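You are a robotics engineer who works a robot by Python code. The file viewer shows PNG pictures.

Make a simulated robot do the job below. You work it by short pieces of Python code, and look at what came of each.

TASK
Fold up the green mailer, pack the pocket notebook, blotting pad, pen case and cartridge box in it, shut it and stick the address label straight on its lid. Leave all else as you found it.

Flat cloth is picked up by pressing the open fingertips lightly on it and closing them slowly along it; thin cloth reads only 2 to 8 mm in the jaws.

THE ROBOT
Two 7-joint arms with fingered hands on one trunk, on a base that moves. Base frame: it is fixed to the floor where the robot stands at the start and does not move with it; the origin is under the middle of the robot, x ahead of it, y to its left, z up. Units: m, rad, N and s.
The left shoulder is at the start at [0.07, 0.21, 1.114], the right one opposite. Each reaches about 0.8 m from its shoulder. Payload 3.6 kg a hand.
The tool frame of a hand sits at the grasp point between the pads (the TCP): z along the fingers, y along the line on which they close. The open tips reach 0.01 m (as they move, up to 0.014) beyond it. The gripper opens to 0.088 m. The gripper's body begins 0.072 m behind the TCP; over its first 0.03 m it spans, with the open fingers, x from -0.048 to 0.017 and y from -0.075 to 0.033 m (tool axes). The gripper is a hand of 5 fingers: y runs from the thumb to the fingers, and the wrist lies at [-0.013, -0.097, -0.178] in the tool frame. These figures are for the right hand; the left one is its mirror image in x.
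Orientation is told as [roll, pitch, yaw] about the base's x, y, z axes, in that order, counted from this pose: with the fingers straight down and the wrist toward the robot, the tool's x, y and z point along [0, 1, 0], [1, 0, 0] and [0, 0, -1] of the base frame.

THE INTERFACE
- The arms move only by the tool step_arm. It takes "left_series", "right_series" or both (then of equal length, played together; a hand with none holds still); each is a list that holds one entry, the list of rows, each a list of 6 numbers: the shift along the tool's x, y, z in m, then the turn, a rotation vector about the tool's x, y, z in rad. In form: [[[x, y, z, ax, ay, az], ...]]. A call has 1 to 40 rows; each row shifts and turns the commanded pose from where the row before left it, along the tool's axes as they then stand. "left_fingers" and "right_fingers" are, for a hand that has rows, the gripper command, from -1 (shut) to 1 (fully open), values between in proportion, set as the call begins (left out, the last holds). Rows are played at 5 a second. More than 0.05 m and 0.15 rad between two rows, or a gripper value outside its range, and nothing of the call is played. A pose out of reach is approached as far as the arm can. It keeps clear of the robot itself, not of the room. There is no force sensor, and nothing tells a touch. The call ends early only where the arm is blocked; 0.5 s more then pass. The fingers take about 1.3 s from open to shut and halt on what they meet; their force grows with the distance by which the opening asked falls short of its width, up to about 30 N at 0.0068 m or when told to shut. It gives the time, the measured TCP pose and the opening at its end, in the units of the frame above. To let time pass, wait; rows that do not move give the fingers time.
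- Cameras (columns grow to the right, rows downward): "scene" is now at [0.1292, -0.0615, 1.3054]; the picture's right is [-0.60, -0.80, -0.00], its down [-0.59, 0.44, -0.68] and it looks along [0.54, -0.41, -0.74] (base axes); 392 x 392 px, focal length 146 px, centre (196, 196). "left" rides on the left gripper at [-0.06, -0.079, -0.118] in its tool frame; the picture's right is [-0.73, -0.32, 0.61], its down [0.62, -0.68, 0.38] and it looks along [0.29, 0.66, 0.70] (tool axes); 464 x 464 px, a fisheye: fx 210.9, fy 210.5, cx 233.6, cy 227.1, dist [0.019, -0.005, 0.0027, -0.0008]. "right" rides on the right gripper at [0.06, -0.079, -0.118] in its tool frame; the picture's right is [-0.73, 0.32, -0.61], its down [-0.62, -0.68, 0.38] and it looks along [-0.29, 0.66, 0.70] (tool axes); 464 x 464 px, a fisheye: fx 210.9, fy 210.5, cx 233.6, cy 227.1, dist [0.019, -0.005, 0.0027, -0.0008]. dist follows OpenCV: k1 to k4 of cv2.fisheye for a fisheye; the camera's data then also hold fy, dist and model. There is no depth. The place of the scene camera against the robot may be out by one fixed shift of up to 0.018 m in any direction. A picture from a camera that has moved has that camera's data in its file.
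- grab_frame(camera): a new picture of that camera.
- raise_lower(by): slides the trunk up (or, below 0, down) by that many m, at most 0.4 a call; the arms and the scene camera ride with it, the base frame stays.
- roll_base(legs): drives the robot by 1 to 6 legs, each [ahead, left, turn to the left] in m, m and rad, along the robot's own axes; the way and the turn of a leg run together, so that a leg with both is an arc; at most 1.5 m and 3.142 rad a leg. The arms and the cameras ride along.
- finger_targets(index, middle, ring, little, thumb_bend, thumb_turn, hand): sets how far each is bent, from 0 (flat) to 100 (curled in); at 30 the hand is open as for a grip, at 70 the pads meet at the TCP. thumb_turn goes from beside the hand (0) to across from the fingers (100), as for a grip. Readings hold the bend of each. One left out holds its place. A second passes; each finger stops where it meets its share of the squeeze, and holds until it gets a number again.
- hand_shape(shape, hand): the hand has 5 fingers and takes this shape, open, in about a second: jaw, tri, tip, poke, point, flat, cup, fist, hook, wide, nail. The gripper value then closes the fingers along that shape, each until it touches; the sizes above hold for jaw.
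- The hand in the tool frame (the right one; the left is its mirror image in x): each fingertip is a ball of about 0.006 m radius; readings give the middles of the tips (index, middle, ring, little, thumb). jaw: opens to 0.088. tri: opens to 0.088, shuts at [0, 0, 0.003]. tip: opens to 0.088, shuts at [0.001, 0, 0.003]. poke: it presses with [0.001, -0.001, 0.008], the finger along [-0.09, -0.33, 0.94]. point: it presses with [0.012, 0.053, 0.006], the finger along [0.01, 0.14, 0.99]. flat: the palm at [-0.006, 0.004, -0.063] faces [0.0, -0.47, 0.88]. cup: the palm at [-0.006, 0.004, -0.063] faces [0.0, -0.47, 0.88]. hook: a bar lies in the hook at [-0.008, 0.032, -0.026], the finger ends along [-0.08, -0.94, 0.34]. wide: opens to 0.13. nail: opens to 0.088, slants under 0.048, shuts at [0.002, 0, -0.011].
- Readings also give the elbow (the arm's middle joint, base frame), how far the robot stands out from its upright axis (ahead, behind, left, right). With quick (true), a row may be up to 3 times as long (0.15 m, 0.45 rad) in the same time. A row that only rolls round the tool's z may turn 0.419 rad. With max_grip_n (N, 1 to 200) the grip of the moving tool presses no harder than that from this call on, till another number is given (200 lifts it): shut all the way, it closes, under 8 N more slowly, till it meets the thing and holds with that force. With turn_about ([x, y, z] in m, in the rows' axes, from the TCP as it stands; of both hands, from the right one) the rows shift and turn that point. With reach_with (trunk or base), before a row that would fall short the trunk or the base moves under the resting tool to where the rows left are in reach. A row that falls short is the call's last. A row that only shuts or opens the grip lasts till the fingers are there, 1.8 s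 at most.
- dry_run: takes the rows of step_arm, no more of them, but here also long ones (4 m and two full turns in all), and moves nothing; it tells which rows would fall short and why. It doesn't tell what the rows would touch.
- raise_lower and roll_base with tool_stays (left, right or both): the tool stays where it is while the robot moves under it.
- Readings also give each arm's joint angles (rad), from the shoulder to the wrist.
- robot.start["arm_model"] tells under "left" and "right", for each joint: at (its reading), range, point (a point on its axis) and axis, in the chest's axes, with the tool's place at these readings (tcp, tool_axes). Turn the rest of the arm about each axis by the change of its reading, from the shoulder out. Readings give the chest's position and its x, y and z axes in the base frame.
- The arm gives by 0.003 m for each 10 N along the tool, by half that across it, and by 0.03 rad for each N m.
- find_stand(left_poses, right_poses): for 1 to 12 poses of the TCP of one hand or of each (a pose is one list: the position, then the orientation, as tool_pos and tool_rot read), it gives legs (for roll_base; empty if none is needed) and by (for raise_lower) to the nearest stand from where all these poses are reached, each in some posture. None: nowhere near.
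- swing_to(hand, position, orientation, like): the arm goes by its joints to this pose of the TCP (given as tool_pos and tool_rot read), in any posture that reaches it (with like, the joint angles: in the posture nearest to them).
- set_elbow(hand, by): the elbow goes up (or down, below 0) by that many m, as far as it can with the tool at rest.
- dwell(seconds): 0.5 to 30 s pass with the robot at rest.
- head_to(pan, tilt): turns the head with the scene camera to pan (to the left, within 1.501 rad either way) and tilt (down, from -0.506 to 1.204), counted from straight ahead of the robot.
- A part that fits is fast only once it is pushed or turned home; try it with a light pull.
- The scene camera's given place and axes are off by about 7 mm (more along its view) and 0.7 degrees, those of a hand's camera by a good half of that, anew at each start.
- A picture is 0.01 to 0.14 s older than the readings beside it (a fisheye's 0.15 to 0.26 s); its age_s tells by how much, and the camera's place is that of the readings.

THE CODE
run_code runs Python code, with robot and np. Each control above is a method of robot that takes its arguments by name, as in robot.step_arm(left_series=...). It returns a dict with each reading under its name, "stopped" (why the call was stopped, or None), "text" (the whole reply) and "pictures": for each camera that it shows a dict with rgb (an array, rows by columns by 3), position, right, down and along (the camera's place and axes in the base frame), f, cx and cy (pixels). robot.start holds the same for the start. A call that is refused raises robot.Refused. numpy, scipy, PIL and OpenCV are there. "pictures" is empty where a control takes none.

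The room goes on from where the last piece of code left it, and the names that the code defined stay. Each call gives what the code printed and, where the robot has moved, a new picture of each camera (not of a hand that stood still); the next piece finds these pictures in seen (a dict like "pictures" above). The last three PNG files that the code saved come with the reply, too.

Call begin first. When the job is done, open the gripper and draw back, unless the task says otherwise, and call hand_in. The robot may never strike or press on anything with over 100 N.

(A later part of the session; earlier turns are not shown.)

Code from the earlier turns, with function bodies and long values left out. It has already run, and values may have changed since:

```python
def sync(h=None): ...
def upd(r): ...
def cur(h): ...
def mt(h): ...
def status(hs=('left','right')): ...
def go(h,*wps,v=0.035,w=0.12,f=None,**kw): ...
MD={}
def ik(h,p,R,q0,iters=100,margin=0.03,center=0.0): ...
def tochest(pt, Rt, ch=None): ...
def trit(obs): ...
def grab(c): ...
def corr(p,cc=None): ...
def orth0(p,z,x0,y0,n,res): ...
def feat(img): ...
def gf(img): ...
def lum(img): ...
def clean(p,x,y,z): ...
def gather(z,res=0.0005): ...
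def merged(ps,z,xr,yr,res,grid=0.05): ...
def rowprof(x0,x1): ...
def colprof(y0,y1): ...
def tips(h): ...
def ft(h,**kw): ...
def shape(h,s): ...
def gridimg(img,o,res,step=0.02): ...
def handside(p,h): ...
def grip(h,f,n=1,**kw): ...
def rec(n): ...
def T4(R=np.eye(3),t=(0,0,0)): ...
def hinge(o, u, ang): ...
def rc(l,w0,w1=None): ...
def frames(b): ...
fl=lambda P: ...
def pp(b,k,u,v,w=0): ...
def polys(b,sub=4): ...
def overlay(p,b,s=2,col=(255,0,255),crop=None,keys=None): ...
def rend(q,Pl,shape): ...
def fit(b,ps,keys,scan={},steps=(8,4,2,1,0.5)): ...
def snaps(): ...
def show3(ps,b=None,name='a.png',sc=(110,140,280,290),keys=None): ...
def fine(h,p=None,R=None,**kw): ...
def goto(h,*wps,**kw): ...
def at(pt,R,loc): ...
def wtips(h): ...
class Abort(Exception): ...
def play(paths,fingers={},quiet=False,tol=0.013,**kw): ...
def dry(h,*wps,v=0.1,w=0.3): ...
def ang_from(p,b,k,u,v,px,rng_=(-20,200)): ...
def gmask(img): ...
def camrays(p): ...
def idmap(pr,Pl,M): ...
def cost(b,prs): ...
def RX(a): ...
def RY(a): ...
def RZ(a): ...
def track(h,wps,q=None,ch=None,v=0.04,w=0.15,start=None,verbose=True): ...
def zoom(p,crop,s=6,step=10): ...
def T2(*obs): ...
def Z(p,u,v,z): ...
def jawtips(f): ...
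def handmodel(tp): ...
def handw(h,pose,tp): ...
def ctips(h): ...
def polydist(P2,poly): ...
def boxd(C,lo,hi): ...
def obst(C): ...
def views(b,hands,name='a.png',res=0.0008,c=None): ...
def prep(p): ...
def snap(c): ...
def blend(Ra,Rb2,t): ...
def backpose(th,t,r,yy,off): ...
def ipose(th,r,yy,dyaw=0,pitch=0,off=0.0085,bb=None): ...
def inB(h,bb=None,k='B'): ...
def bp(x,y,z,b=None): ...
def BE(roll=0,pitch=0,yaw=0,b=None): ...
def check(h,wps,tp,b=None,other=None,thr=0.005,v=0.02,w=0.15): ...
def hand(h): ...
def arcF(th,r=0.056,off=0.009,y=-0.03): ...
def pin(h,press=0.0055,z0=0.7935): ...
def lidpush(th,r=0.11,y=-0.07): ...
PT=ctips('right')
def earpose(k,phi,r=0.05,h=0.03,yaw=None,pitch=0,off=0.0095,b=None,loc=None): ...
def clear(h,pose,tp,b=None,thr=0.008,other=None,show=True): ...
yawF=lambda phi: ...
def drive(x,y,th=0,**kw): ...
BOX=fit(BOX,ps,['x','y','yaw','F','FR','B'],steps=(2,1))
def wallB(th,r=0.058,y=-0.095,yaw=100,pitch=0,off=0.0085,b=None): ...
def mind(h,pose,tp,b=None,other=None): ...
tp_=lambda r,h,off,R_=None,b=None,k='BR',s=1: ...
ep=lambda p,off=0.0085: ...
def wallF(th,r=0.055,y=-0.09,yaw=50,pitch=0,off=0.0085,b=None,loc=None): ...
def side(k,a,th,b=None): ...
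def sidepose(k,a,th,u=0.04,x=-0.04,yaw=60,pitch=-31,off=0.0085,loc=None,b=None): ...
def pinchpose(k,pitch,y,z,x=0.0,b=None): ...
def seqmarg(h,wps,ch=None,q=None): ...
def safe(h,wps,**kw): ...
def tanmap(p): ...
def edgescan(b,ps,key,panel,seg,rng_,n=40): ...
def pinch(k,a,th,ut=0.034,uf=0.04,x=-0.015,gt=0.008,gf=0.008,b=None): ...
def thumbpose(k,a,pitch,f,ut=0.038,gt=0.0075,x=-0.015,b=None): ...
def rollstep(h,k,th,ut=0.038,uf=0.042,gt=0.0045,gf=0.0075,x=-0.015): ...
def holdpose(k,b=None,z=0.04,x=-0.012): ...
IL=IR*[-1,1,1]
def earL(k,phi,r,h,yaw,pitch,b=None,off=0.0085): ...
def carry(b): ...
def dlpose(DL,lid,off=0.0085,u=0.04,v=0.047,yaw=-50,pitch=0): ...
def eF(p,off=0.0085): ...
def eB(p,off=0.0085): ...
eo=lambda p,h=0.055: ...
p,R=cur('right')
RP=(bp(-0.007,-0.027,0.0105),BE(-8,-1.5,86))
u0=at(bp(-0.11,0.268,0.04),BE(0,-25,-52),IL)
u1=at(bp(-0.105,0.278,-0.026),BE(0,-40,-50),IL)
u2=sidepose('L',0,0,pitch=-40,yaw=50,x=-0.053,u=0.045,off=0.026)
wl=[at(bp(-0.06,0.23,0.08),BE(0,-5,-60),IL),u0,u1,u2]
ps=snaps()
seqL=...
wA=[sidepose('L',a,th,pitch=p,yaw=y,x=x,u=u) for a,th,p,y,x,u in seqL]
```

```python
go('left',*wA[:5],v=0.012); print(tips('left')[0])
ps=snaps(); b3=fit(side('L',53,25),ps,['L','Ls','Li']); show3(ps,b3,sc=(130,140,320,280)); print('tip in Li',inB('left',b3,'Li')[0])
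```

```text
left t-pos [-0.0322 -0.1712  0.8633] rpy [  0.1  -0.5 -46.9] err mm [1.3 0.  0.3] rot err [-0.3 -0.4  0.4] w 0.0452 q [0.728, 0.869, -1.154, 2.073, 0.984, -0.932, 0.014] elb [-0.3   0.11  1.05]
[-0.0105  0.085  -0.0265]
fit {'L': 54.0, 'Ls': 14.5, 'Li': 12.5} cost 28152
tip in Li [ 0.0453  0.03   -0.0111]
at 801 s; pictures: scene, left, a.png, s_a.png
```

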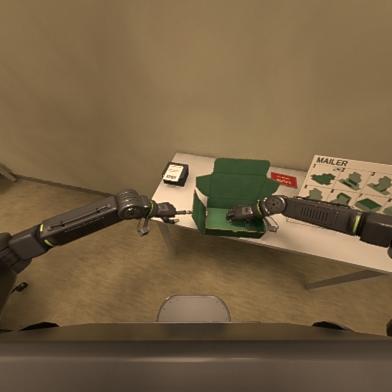

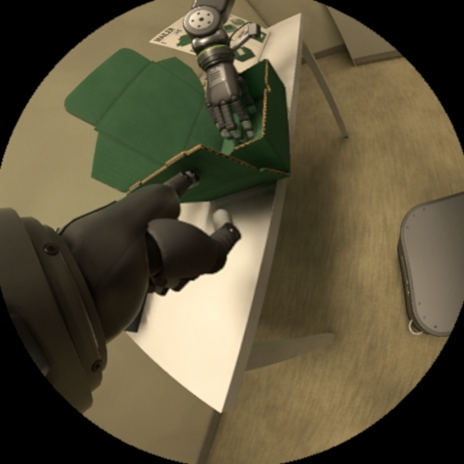

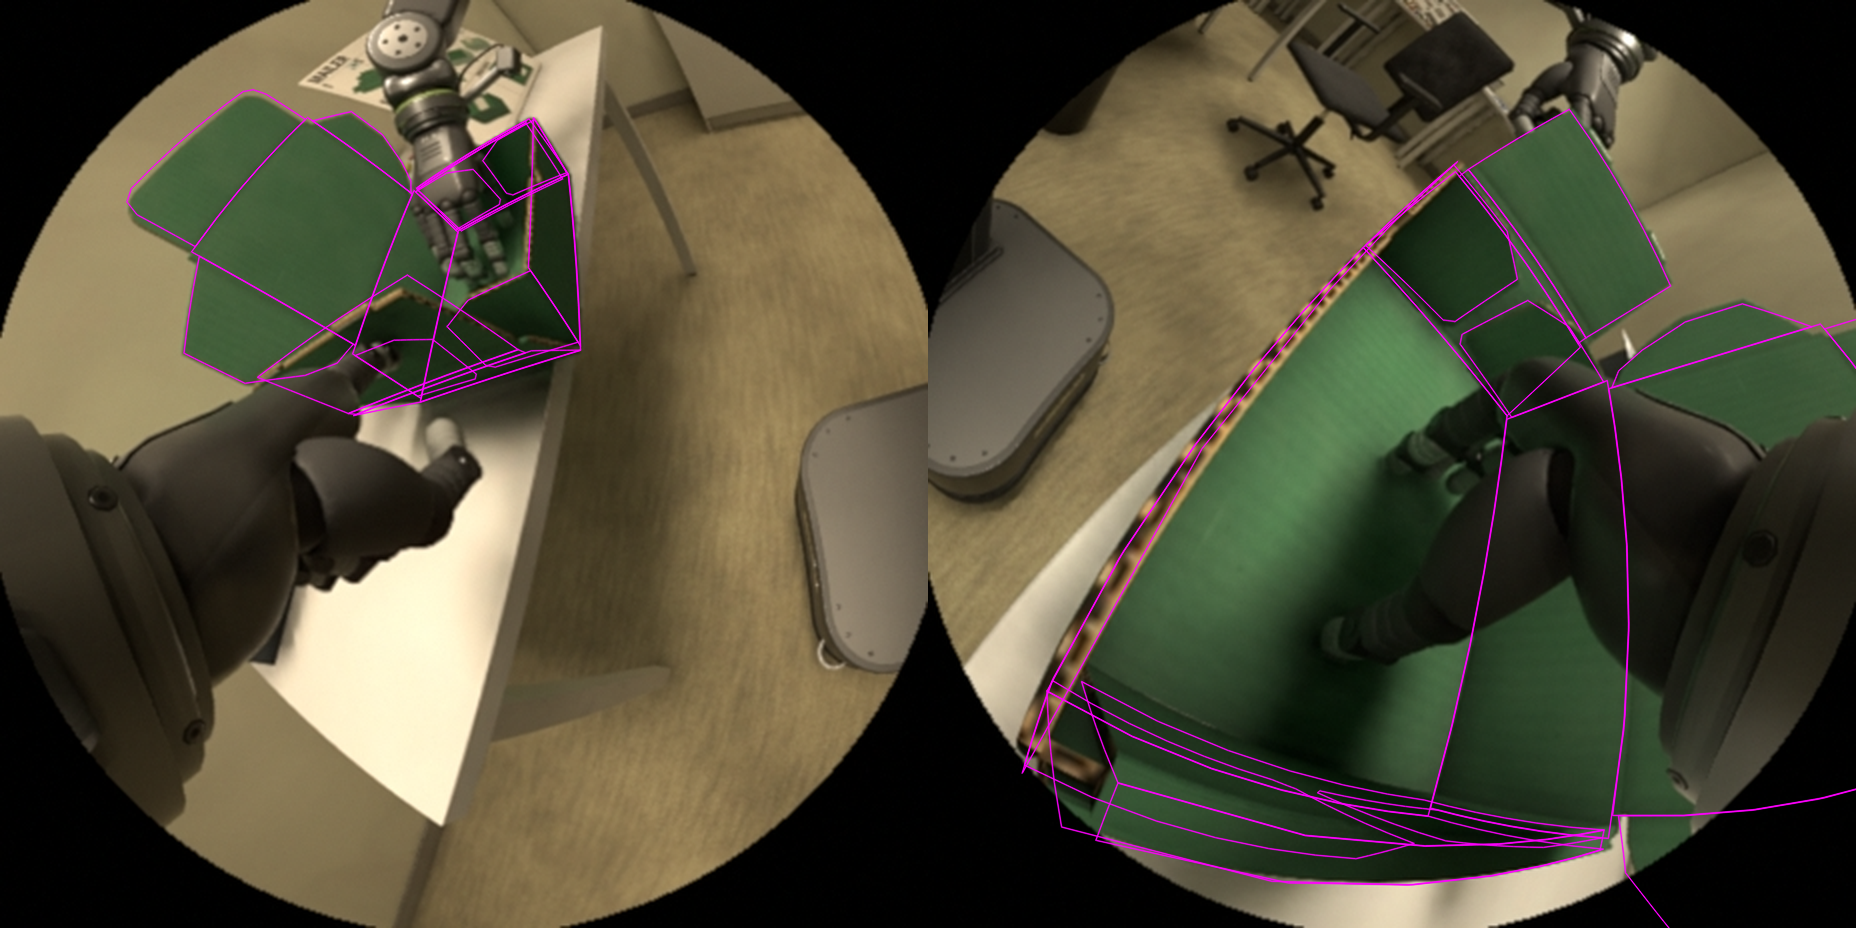

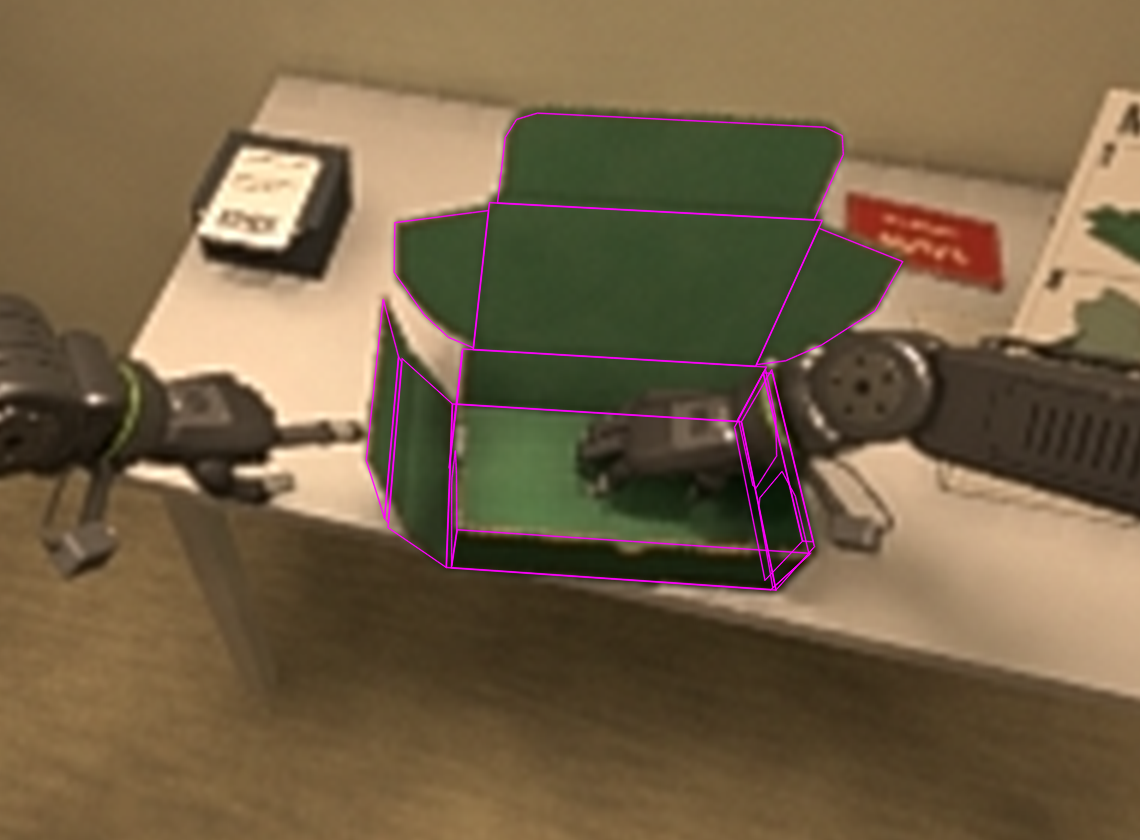

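```python
safe('left',wA[5:]); go('left',*wA[5:],v=0.01); print(tips('left')[0])
ps=snaps(); b3=fit(side('L',90,62),ps,['Ls','Li']); show3(ps,b3,sc=(130,140,320,280)); print('tip in Li',inB('left',b3,'Li')[0])
```

```text
left margins [0.36, 0.31, 0.3, 0.31]
left t-pos [ 0.0324 -0.2577  0.8775] rpy [  0.2   9.6 -73.2] err mm [ 1.3 -0.3  0.2] rot err [-0.4 -0.3  0.1] w 0.0393 q [1.005, 0.417, -1.267, 1.651, 1.253, -1.213, -0.429] elb [-0.18  0.02  1.06]
[-0.0013  0.0776 -0.018 ]
fit {'Ls': 32.5, 'Li': 31.0} cost 27641
tip in Li [ 0.0379  0.012  -0.005 ]
at 805 s; pictures: scene, left, a.png, s_a.png
```

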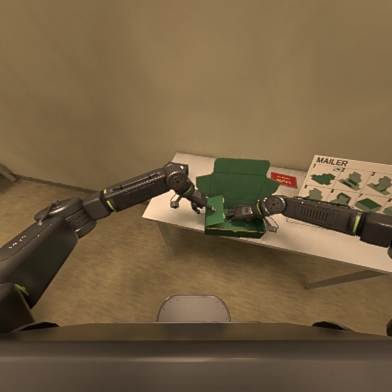

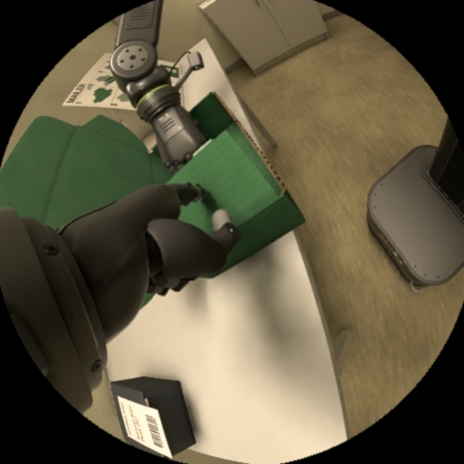

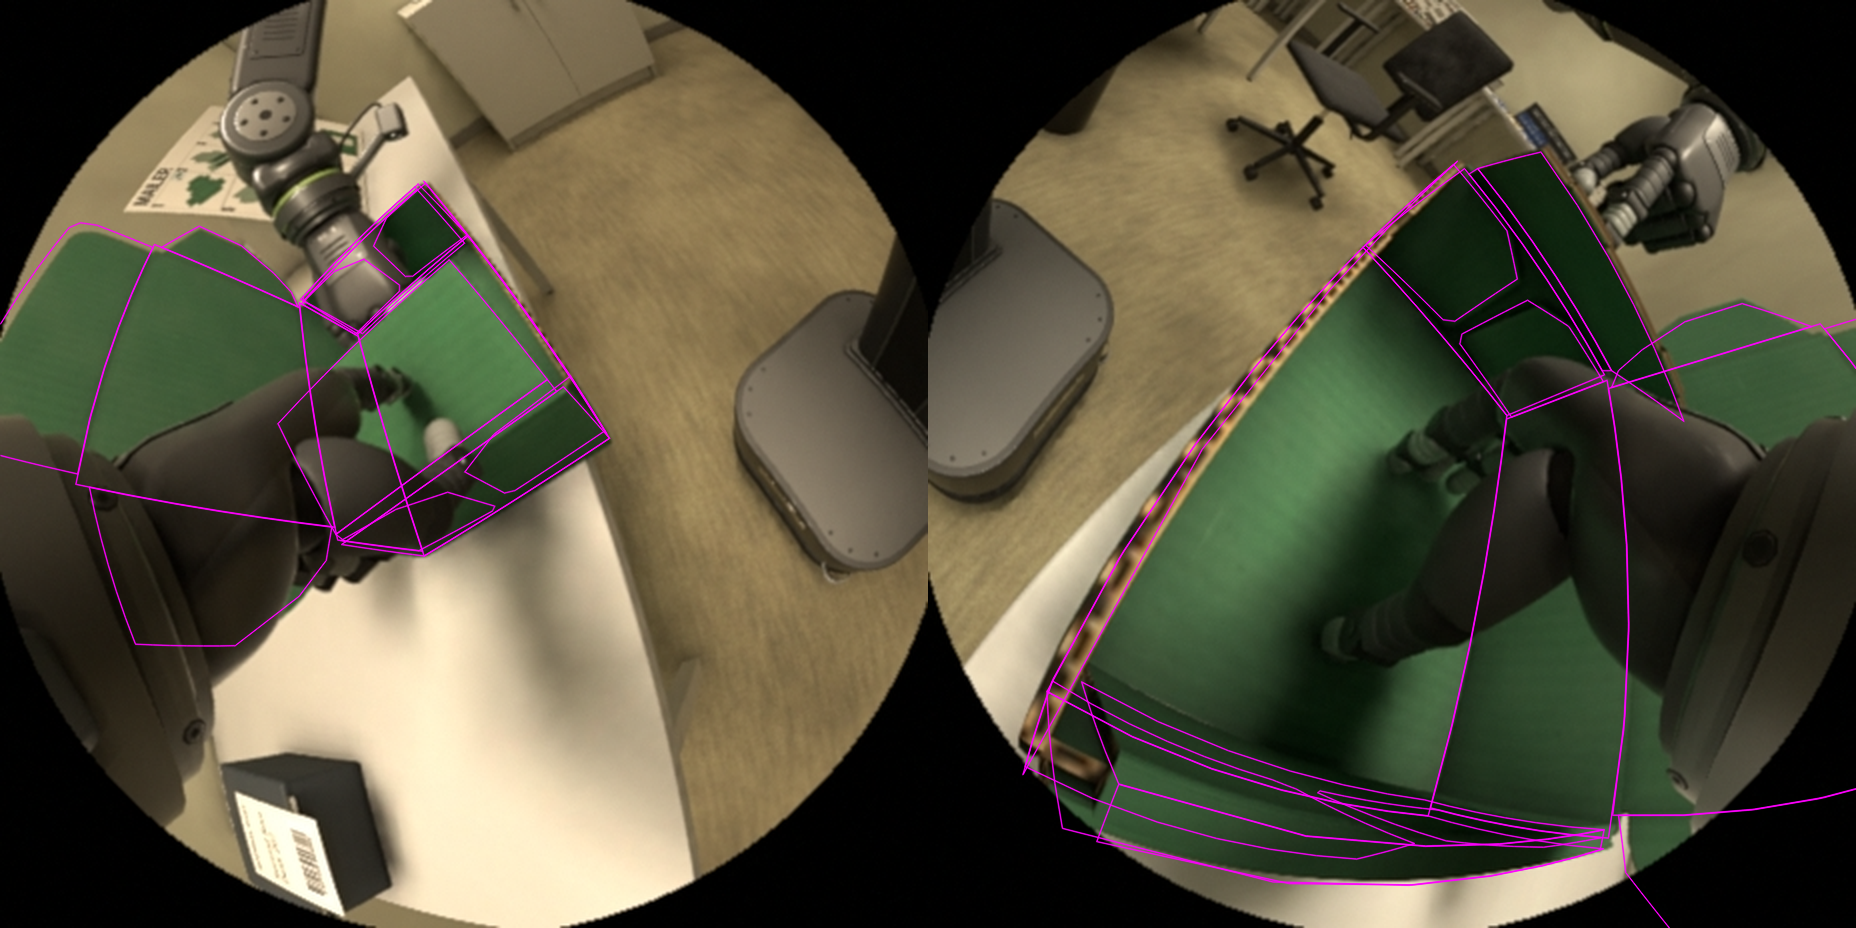

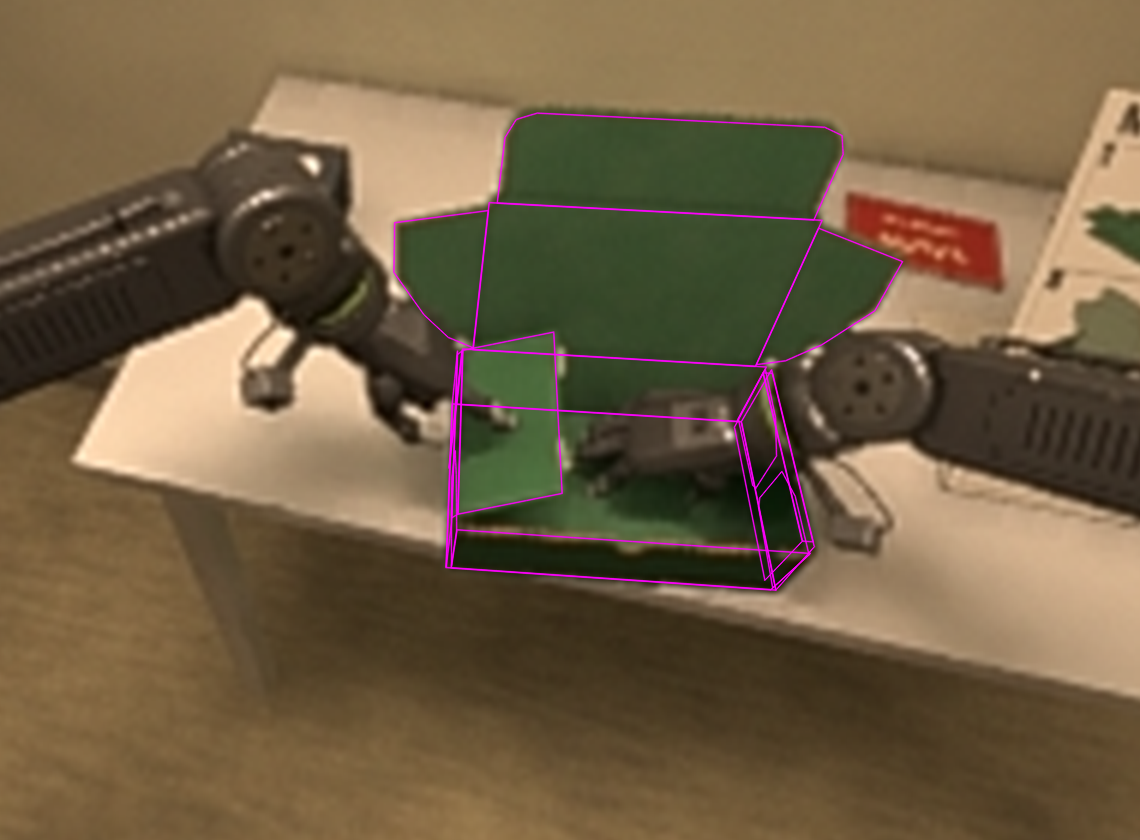

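```python
upd(robot.set_elbow(hand='left',by=0.09)); status(['left'])
ILd=np.array([-0.004,0.079,-0.019])
seqB=[(90,78,13,85,0.041),(90,92,18,86,0.042),(90,106,24,86,0.042),(90,120,29,86,0.042),(90,135,33,86,0.042)]
wB=[sidepose('L',a,th,pitch=p,yaw=y,x=-0.017,u=u,loc=ILd,off=0.007) for a,th,p,y,u in seqB]
tpd=PT.copy(); tpd[0]=ILd*[-1,1,1]
for (a,th,p,y,u),w in zip(seqB,wB): print(a,th,{k:v for k,v in mind('left',w,tpd,side('L',a,th),other=hand('right')).items() if v<15})
safe('left',wB)
go('left',*wB,v=0.007); print(tips('left')[0])
ps=snaps(); b3=side('L',90,133); show3(ps,b3,sc=(130,140,320,280),keys=['L','Ls','Li','F','B','lid']); print('tip in Li',inB('left',b3,'Li')[0])
```

```text
left t-pos [ 0.0326 -0.2588  0.877 ] rpy [  0.2   9.6 -73.2] err mm [ 1.5 -1.4 -0.3] rot err [-0.3 -0.3  0.1] w 0.0443 q [1.401, 0.431, -1.791, 1.649, 1.55, -0.841, -0.354] elb [-0.15  0.03  1.15]
90 78 {'Li': -1}
90 92 {'Li': -1}
90 106 {'Ls': 12, 'Li': -1}
90 120 {'FL': 12, 'L': 10, 'Ls': 6, 'Li': -1}
90 135 {'FL': 5, 'L': 2, 'Ls': 1, 'Li': -1}
left margins [0.51, 0.43, 0.35, 0.29, 0.25]
left t-pos [ 0.0356 -0.2664  0.8604] rpy [ -0.1  32.3 -75.4] err mm [ 0.9 -0.9  0.4] rot err [-0.7 -0.1 -0. ] w 0.0386 q [1.454, 0.134, -1.895, 1.419, 1.525, -1.141, -0.265] elb [-0.11 -0.05  1.16]
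[-0.01    0.0794 -0.0193]
tip in Li [ 0.043   0.0223 -0.0081]
at 808 s; pictures: scene, left, a.png, s_a.png
```

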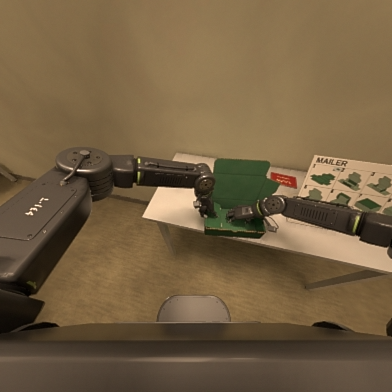

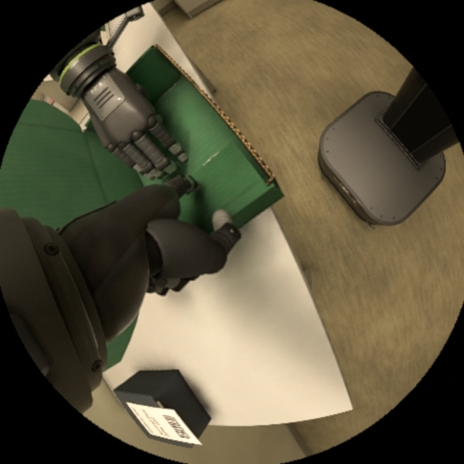

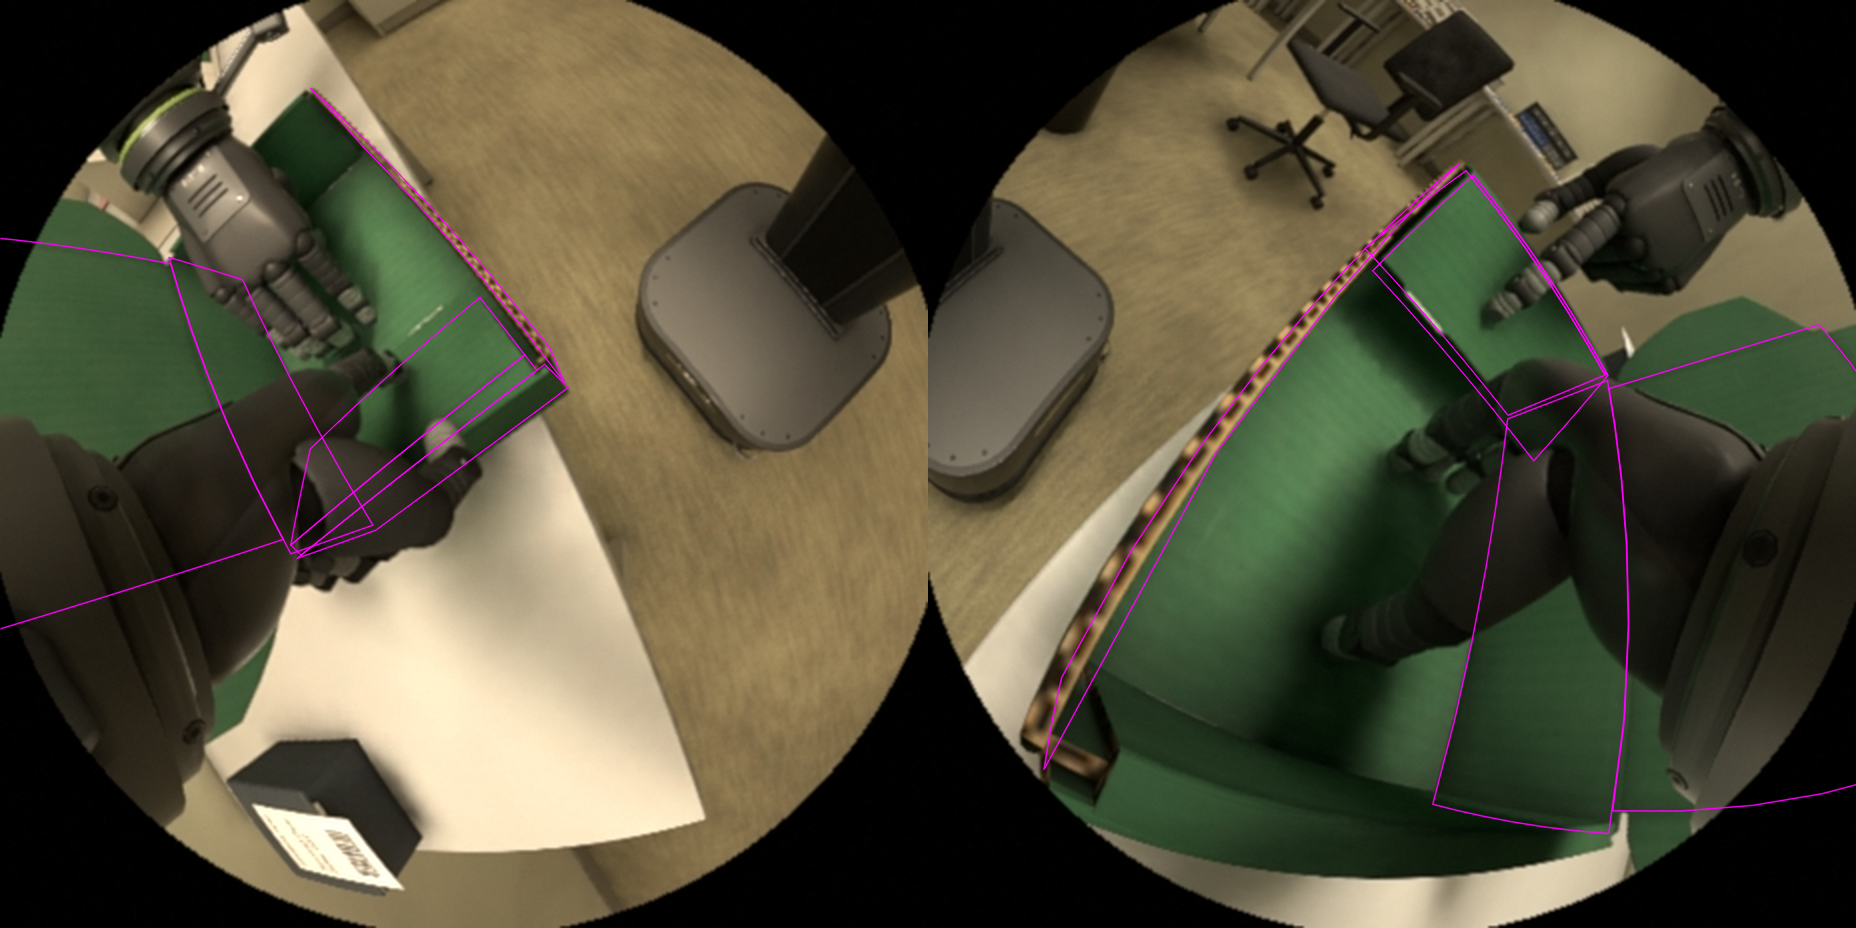

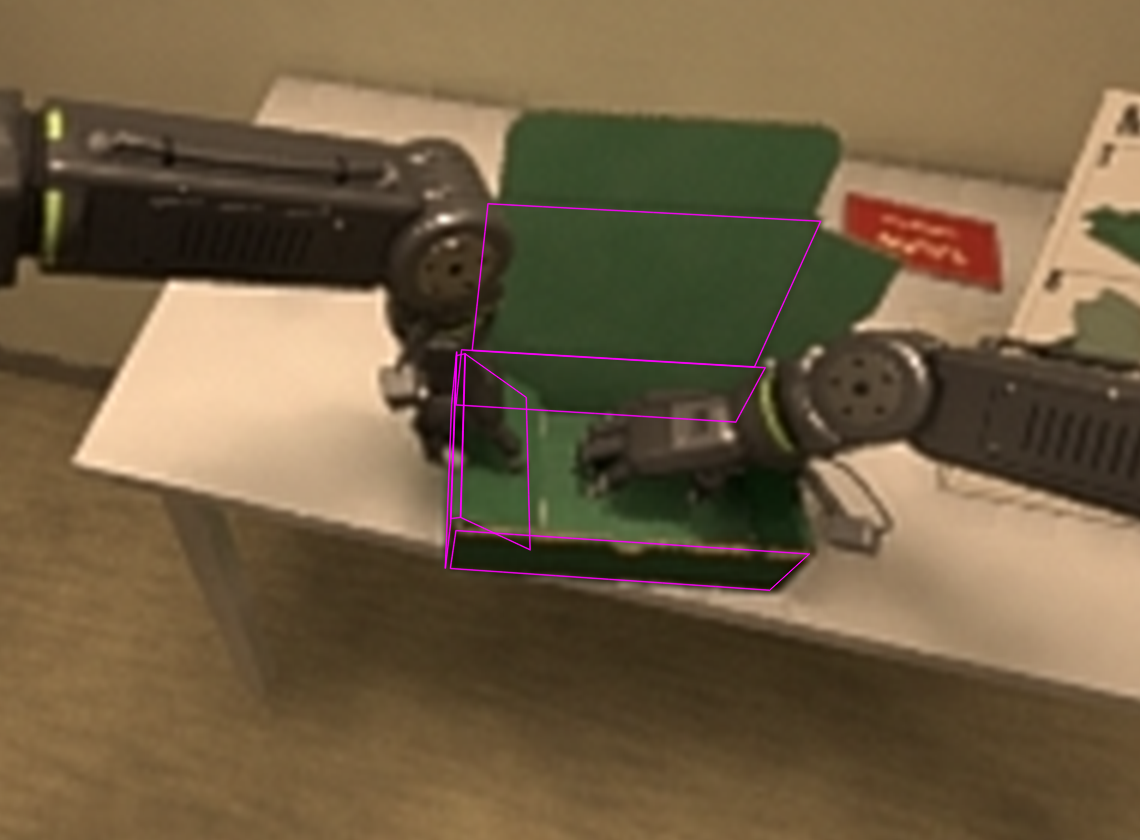

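```python
w=sidepose('L',90,145,pitch=36,yaw=86,x=-0.017,u=0.042,loc=ILd,off=0.007); safe('left',[w]); go('left',w,v=0.004)
upd(robot.dwell(seconds=11))
seqC=[(90,125,28,86,0.043),(90,105,20,86,0.044),(88,85,15,86,0.044)]
wC=[sidepose('L',a,th,pitch=p,yaw=y,x=-0.02,u=u,off=0.0075) for a,th,p,y,u in seqC]
wC+=[at(bp(-0.02,0.125,0.145),BE(0,10,-86),IL),at(bp(-0.03,0.2,0.16),BE(0,0,-80),IL)]
safe('left',wC); go('left',*wC[:3],v=0.008,quiet=True); go('left',*wC[3:],v=0.015)
shape('left','jaw'); grip('left',0.65,n=3)
ps=snaps(); b3=fit(side('L',70,105),ps[:2],['x','y','yaw','L','Ls','Li','B','lid']); show3(ps,b3,sc=(130,140,320,280),keys=['L','Ls','Li','F','B','lid','BL','FL'])
```

```text
left margins [0.23]
left t-pos [ 0.0357 -0.2646  0.8598] rpy [ -0.   34.9 -74.8] err mm [ 1.6 -2.1  2. ] rot err [-1.1 -0.3  0.5] w 0.0391 q [1.459, 0.112, -1.906, 1.395, 1.527, -1.175, -0.257] elb [-0.11 -0.06  1.17]
left margins [0.32, 0.41, 0.45, 0.42, 0.55]
left t-pos [-0.0031 -0.1451  0.9222] rpy [  0.3  -0.1 -69. ] err mm [ 0.7 -0.  -0.5] rot err [-0.  -0.3  0.3] w 0.0406 q [1.393, 0.899, -1.689, 1.892, 1.745, -0.796, -0.625] elb [-0.25  0.13  1.16]
fit {'x': 0.0806, 'y': -0.4144, 'yaw': 11.3, 'L': 70.0, 'Ls': 42.0, 'Li': 55.0, 'B': 89.0, 'lid': -5.0} cost 4186
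at 827 s; pictures: scene, left, a.png, s_a.png
```

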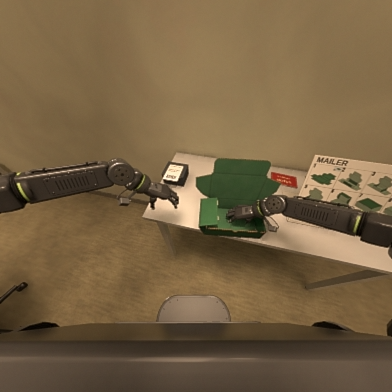

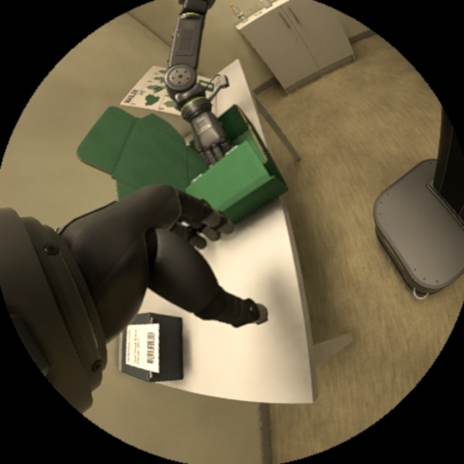

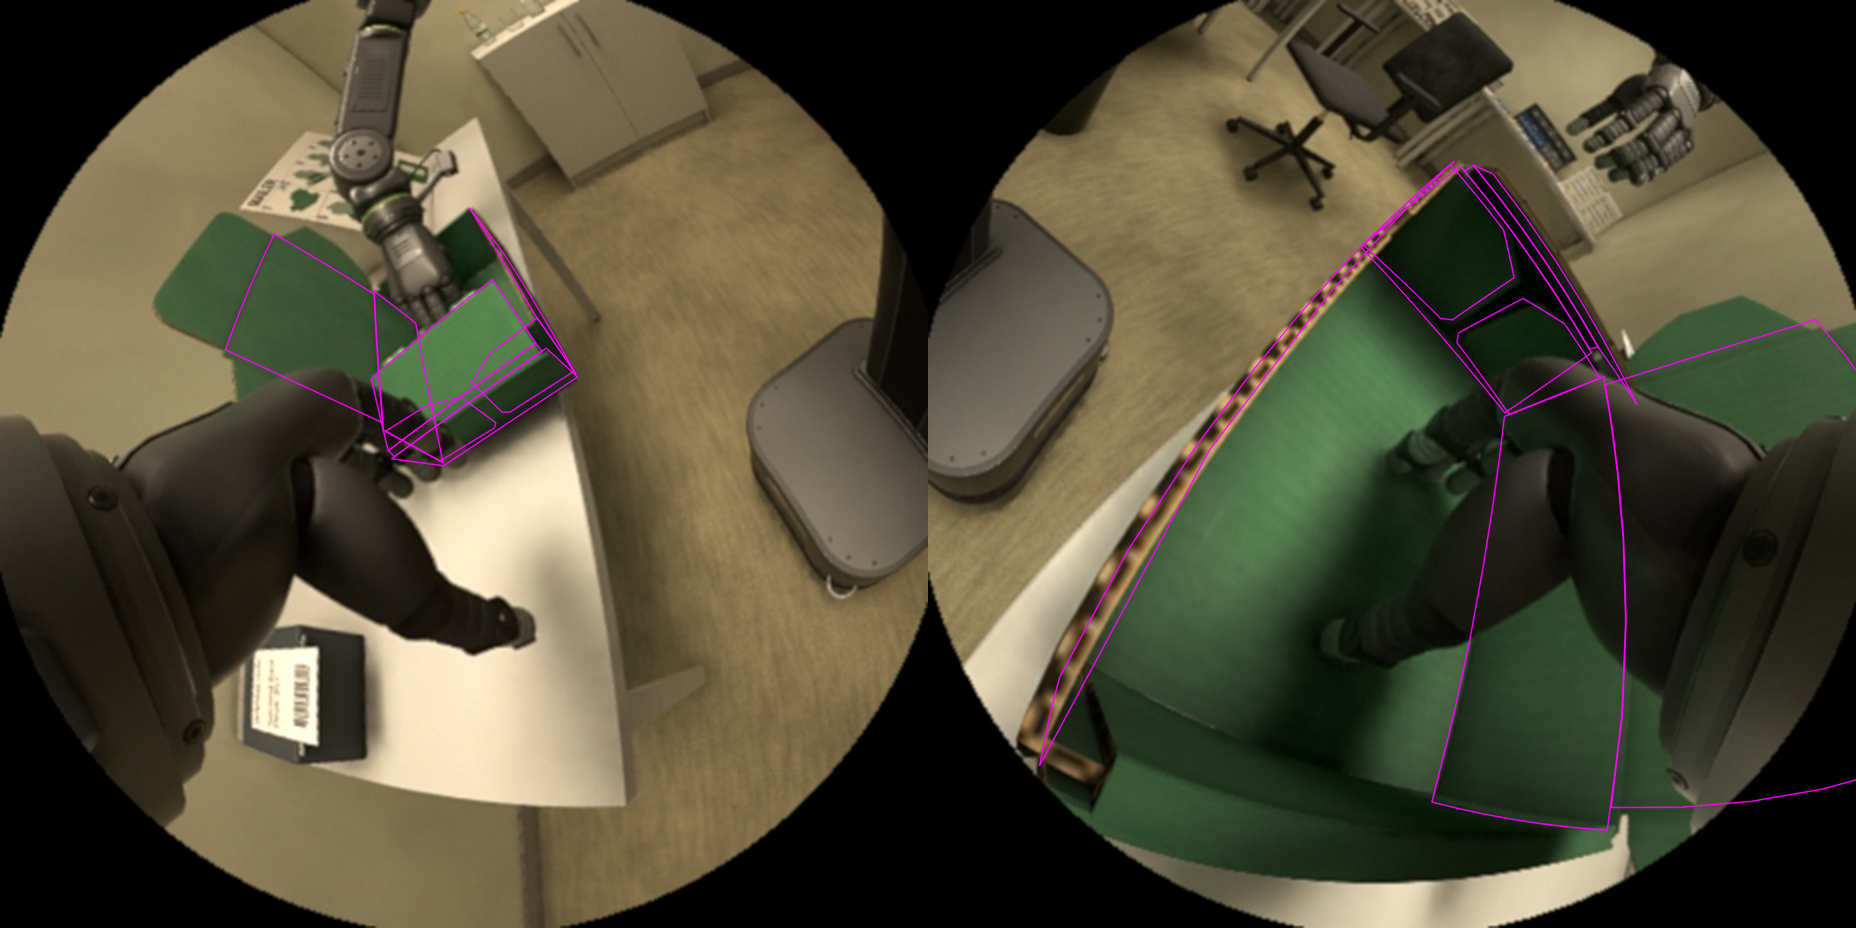

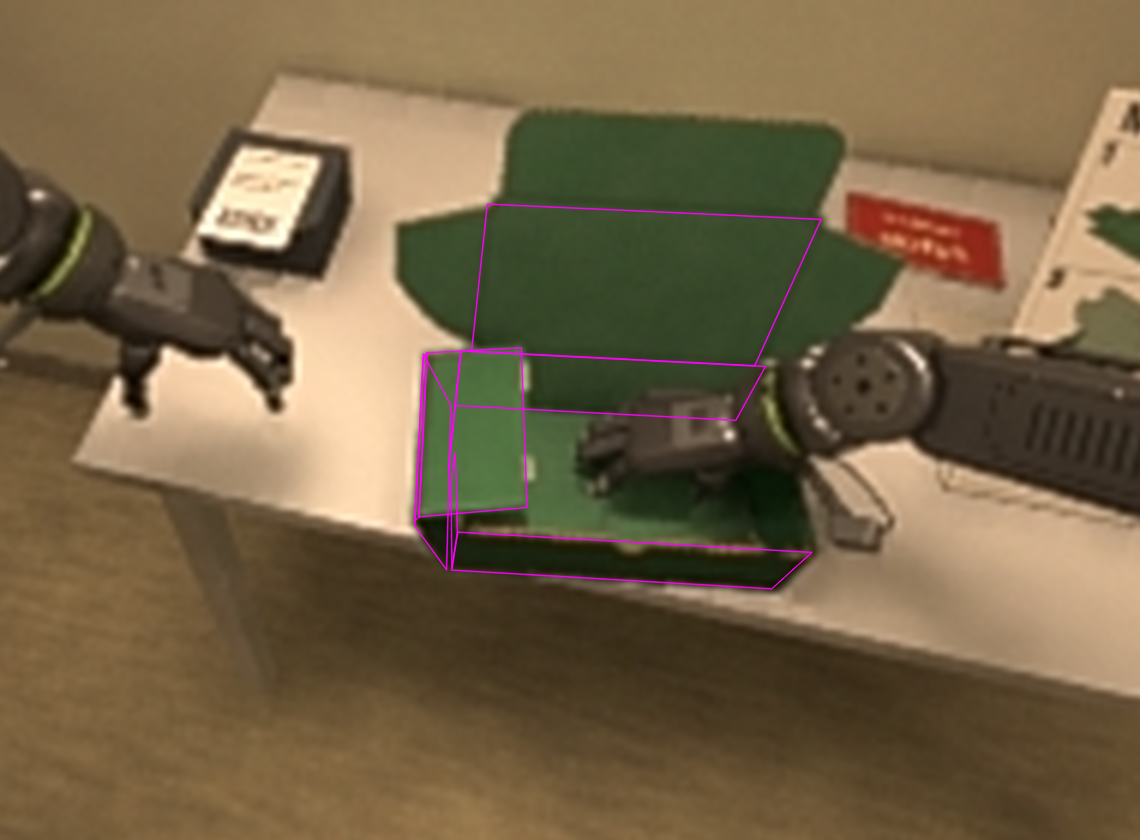

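```python
BOX.update(x=0.081,y=-0.4145,yaw=11.0,B=89,lid=-5,L=70,Ls=48,Li=49)
ws=[thumbpose('L',58,-54,0.75,ut=0.04),thumbpose('L',70,-51,0.75,ut=0.04),thumbpose('L',82,-44,0.75),thumbpose('L',90,-38,0.75,gt=0.004)]
w0=(ws[0][0]-0.04*ws[0][1][:,2]+[0,0,0.008],ws[0][1])
for a,w in zip((70,70,82,90),ws): clear('left',w,jawtips(0.75),side('L',a,97),thr=0.015,other=hand('right'))
check('left',[w0,ws[0]],jawtips(0.75),BOX,other=hand('right'),thr=0.012); safe('left',[w0]+ws)
goto('left',w0,ws[0],v=0.015,f=0.75,max_grip_n=15); go('left',*ws[1:],v=0.005,w=0.06)
bb=side('L',90,97); print('thumb',inB('left',bb,'L')[4],tips('left')[4])
ps=snaps(); show3(ps,bb,sc=(130,140,320,280),keys=['L','Ls','Li','F','B','lid'])
```

```text
L: thumb_tip 7, thumb 12 | Li: index_tip 7, middle_tip 7, ring_tip 9, index 13
FL: thumb_tip 14 | L: thumb_tip -1, thumb 4 | Ls: thumb 12 | Li: index_tip 7, middle_tip 7, ring_tip 9, index 13
FL: thumb_tip 6, thumb 12 | BL: thumb_tip 15 | L: thumb_tip -1, thumb 4 | Ls: thumb 15 | Li: index_tip 11, middle_tip 11, ring_tip 13
FL: thumb_tip -3, thumb 3 | BL: thumb_tip 12 | L: thumb_tip -5, thumb 1 | Ls: thumb 13 | Li: index_tip 13, middle_tip 13
left check: L@9: thumb_tip 7 | Li@9: index_tip 7, middle_tip 7, ring_tip 9
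left margins [0.33, 0.29, 0.34, 0.43, 0.49]
left t-pos [ 0.0419 -0.2973  0.8492] rpy [ -0.1 -54.1 -79. ] err mm [-1.  -0.4  0.1] rot err [-0.1  0.  -0.1] w 0.0771 q [0.581, 0.349, -0.953, 1.143, 2.424, -1.052, -1.871] elb [-0.25 -0.02  0.97]
left t-pos [ 0.0472 -0.3286  0.8502] rpy [  0.2 -38.2 -79.3] err mm [-1.9  0.5  1.2] rot err [-0.1 -0.2 -0.2] w 0.0772 q [0.726, 0.384, -1.155, 1.333, 2.168, -0.784, -1.529] elb [-0.22 -0.01  1.  ]
thumb [ 0.038   0.0166 -0.0063] [ 0.     -0.0464  0.002 ]
at 833 s; pictures: scene, left, a.png, s_a.png
```

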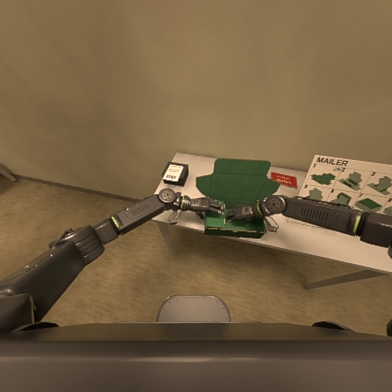

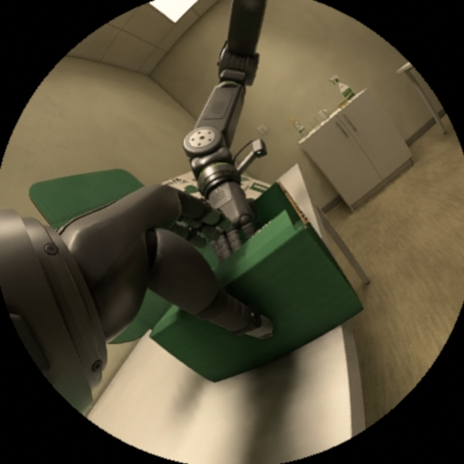

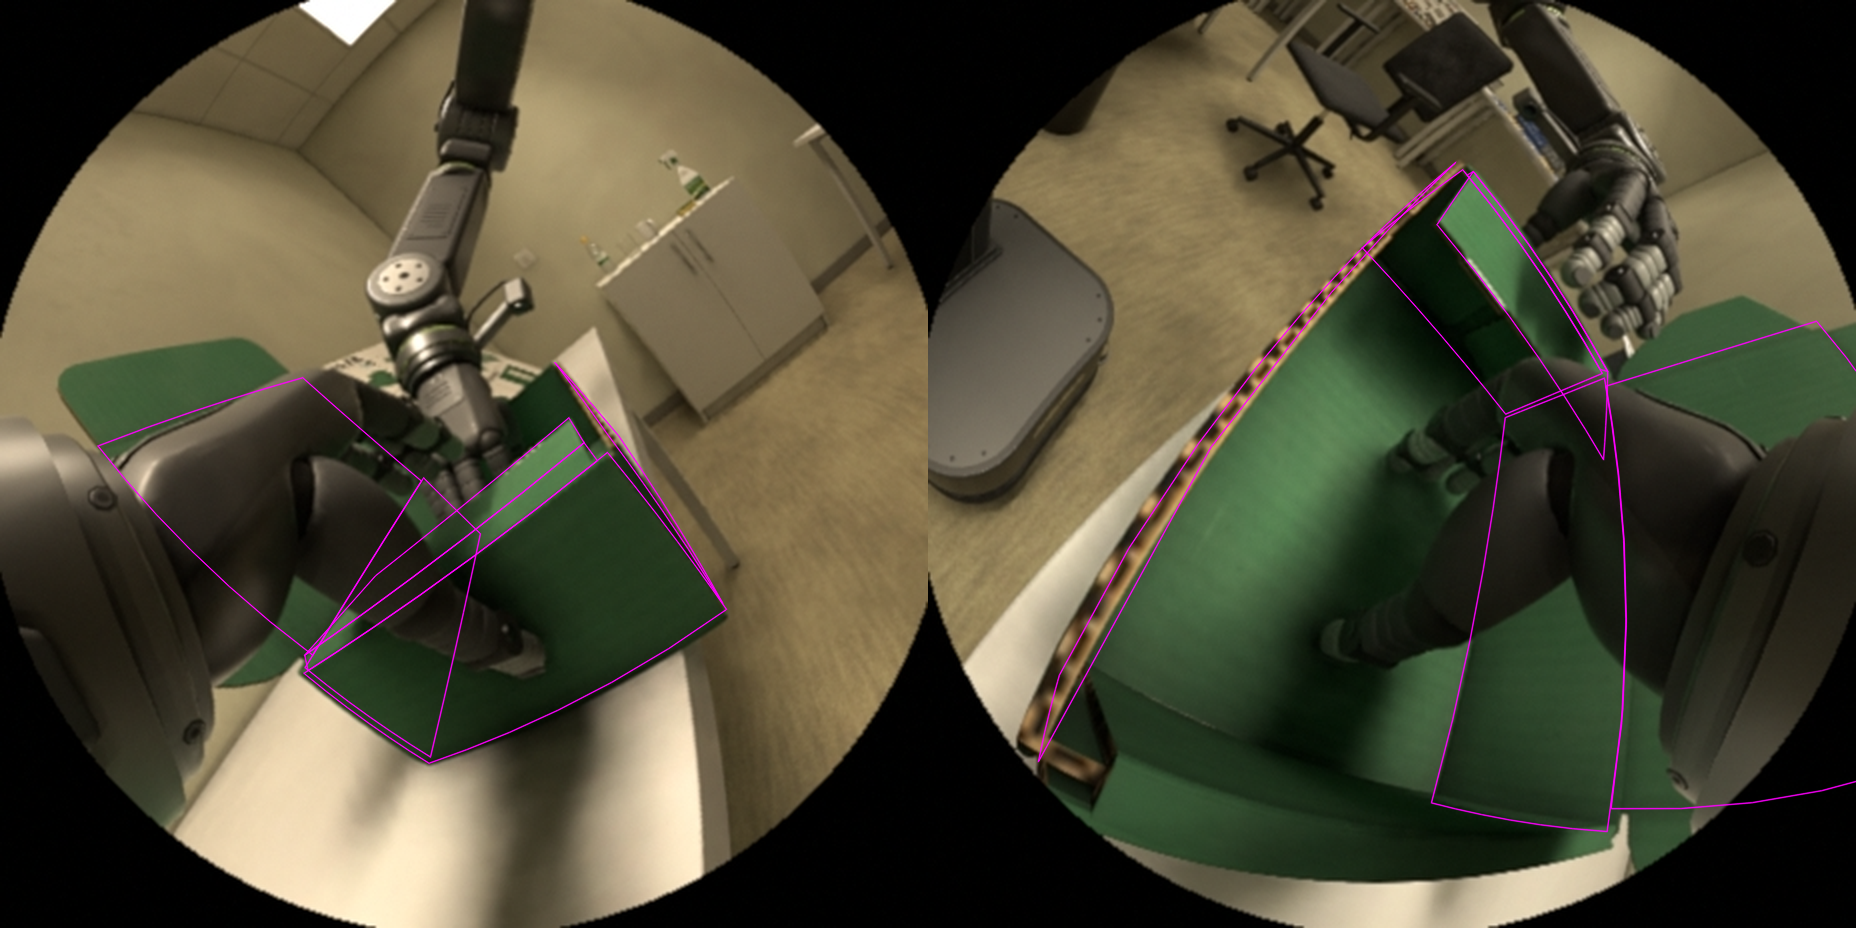

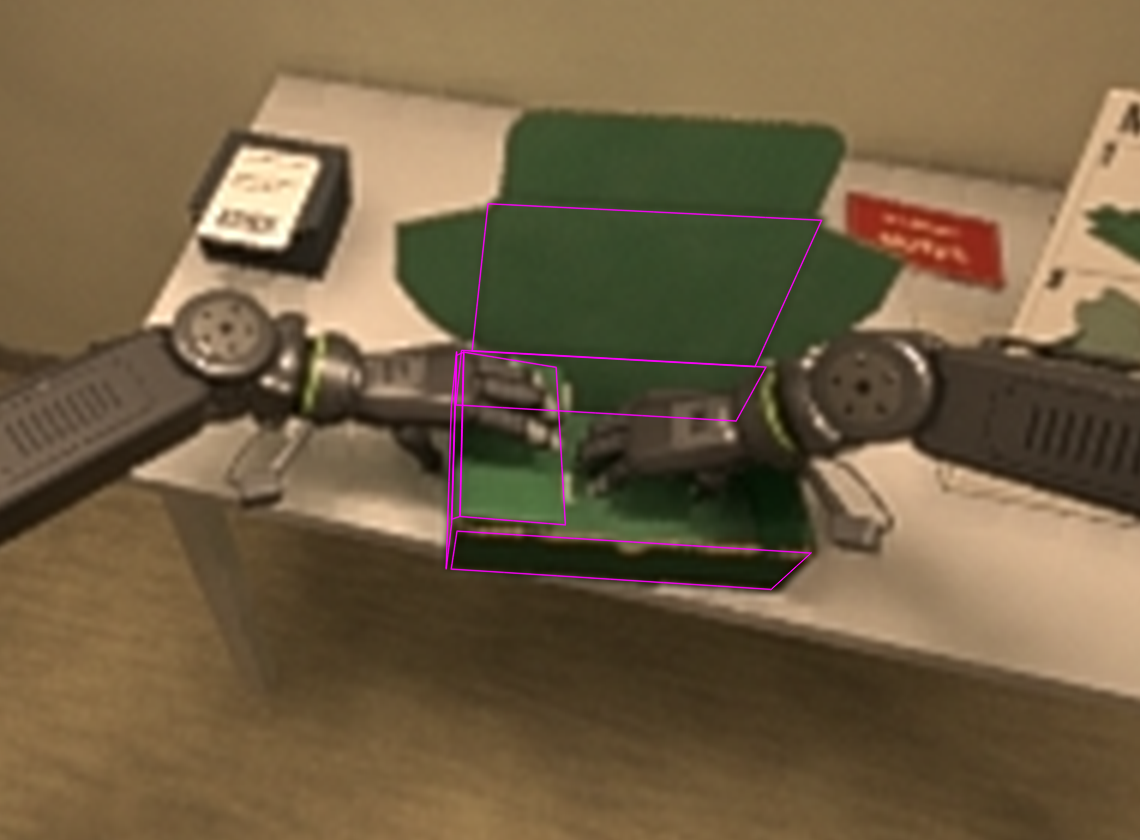

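```python
def rollstep(h,k,th,ut=0.038,uf=0.042,gt=0.0045,gf=0.0075,x=-0.015):
    w,f,p=pinch(k,90,th,ut=ut,uf=uf,gt=gt,gf=gf,x=x); safe(h,[w]); go(h,w,v=0.004,w=0.05,f=max(f,-1),quiet=True); grip(h,max(f,-1))
    bb=side(k,90,th); e=(mt(h)[0]-w[0])*1000; m=inB(h,bb,k+'i')[1]
    print(th,'f %.2f p %.0f'%(f,p),'err',np.round(RZ(-BOX['yaw'])@e,1),'thumb',inB(h,bb,k)[4],'mid',m,'-> th %.0f'%(th+np.degrees((m[2]+0.0075)/m[0])))
    return e
for th in (100,112,124,136,148,160):
    e=rollstep('left','L',th,ut=0.037,uf=0.042,gt=0.005)
    if e[2]>4.5: break
status(['left'])
ps=snaps(); show3(ps,side('L',90,th),sc=(130,140,320,280),keys=['L','Ls','Li','F','B','lid'])
```

```text
left margins [0.59]
100 f 0.24 p -37 err [-0.8  0.   1. ] thumb [ 0.0373  0.0151 -0.0055] mid [ 0.0398  0.0075 -0.0075] -> th 100
left margins [0.65]
112 f 0.12 p -31 err [0.4 1.  0.9] thumb [ 0.037   0.0141 -0.0061] mid [ 0.0396  0.0059 -0.006 ] -> th 114
left margins [0.71]
124 f -0.03 p -24 err [-1.2  1.2  1. ] thumb [ 0.0377  0.0157 -0.0067] mid [ 0.0387  0.0078 -0.0051] -> th 128
left margins [0.72]
136 f -0.18 p -16 err [ 0.  -0.7  1.5] thumb [ 0.0388  0.0145 -0.0058] mid [ 0.0408  0.006  -0.0075] -> th 136
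left margins [0.71]
148 f -0.34 p -9 err [-1.1 -0.1  1. ] thumb [ 0.0375  0.0158 -0.007 ] mid [ 0.0408  0.0072 -0.0075] -> th 148
left margins [0.66]
160 f -0.52 p -1 err [-0.5 -0.7  1.4] thumb [ 0.0399  0.0153 -0.0054] mid [ 0.0404  0.0067 -0.0059] -> th 162
left t-pos [ 0.0453 -0.312   0.8236] rpy [  0.2  -0.9 -78.9] err mm [-0.4 -0.8  1.4] rot err [-0.3 -0.2  0.1] w 0.0205 q [1.168, 0.321, -1.672, 1.433, 1.62, -0.737, -0.679] elb [-0.15 -0.01  1.09]
at 846 s; pictures: scene, left, a.png, s_a.png
```

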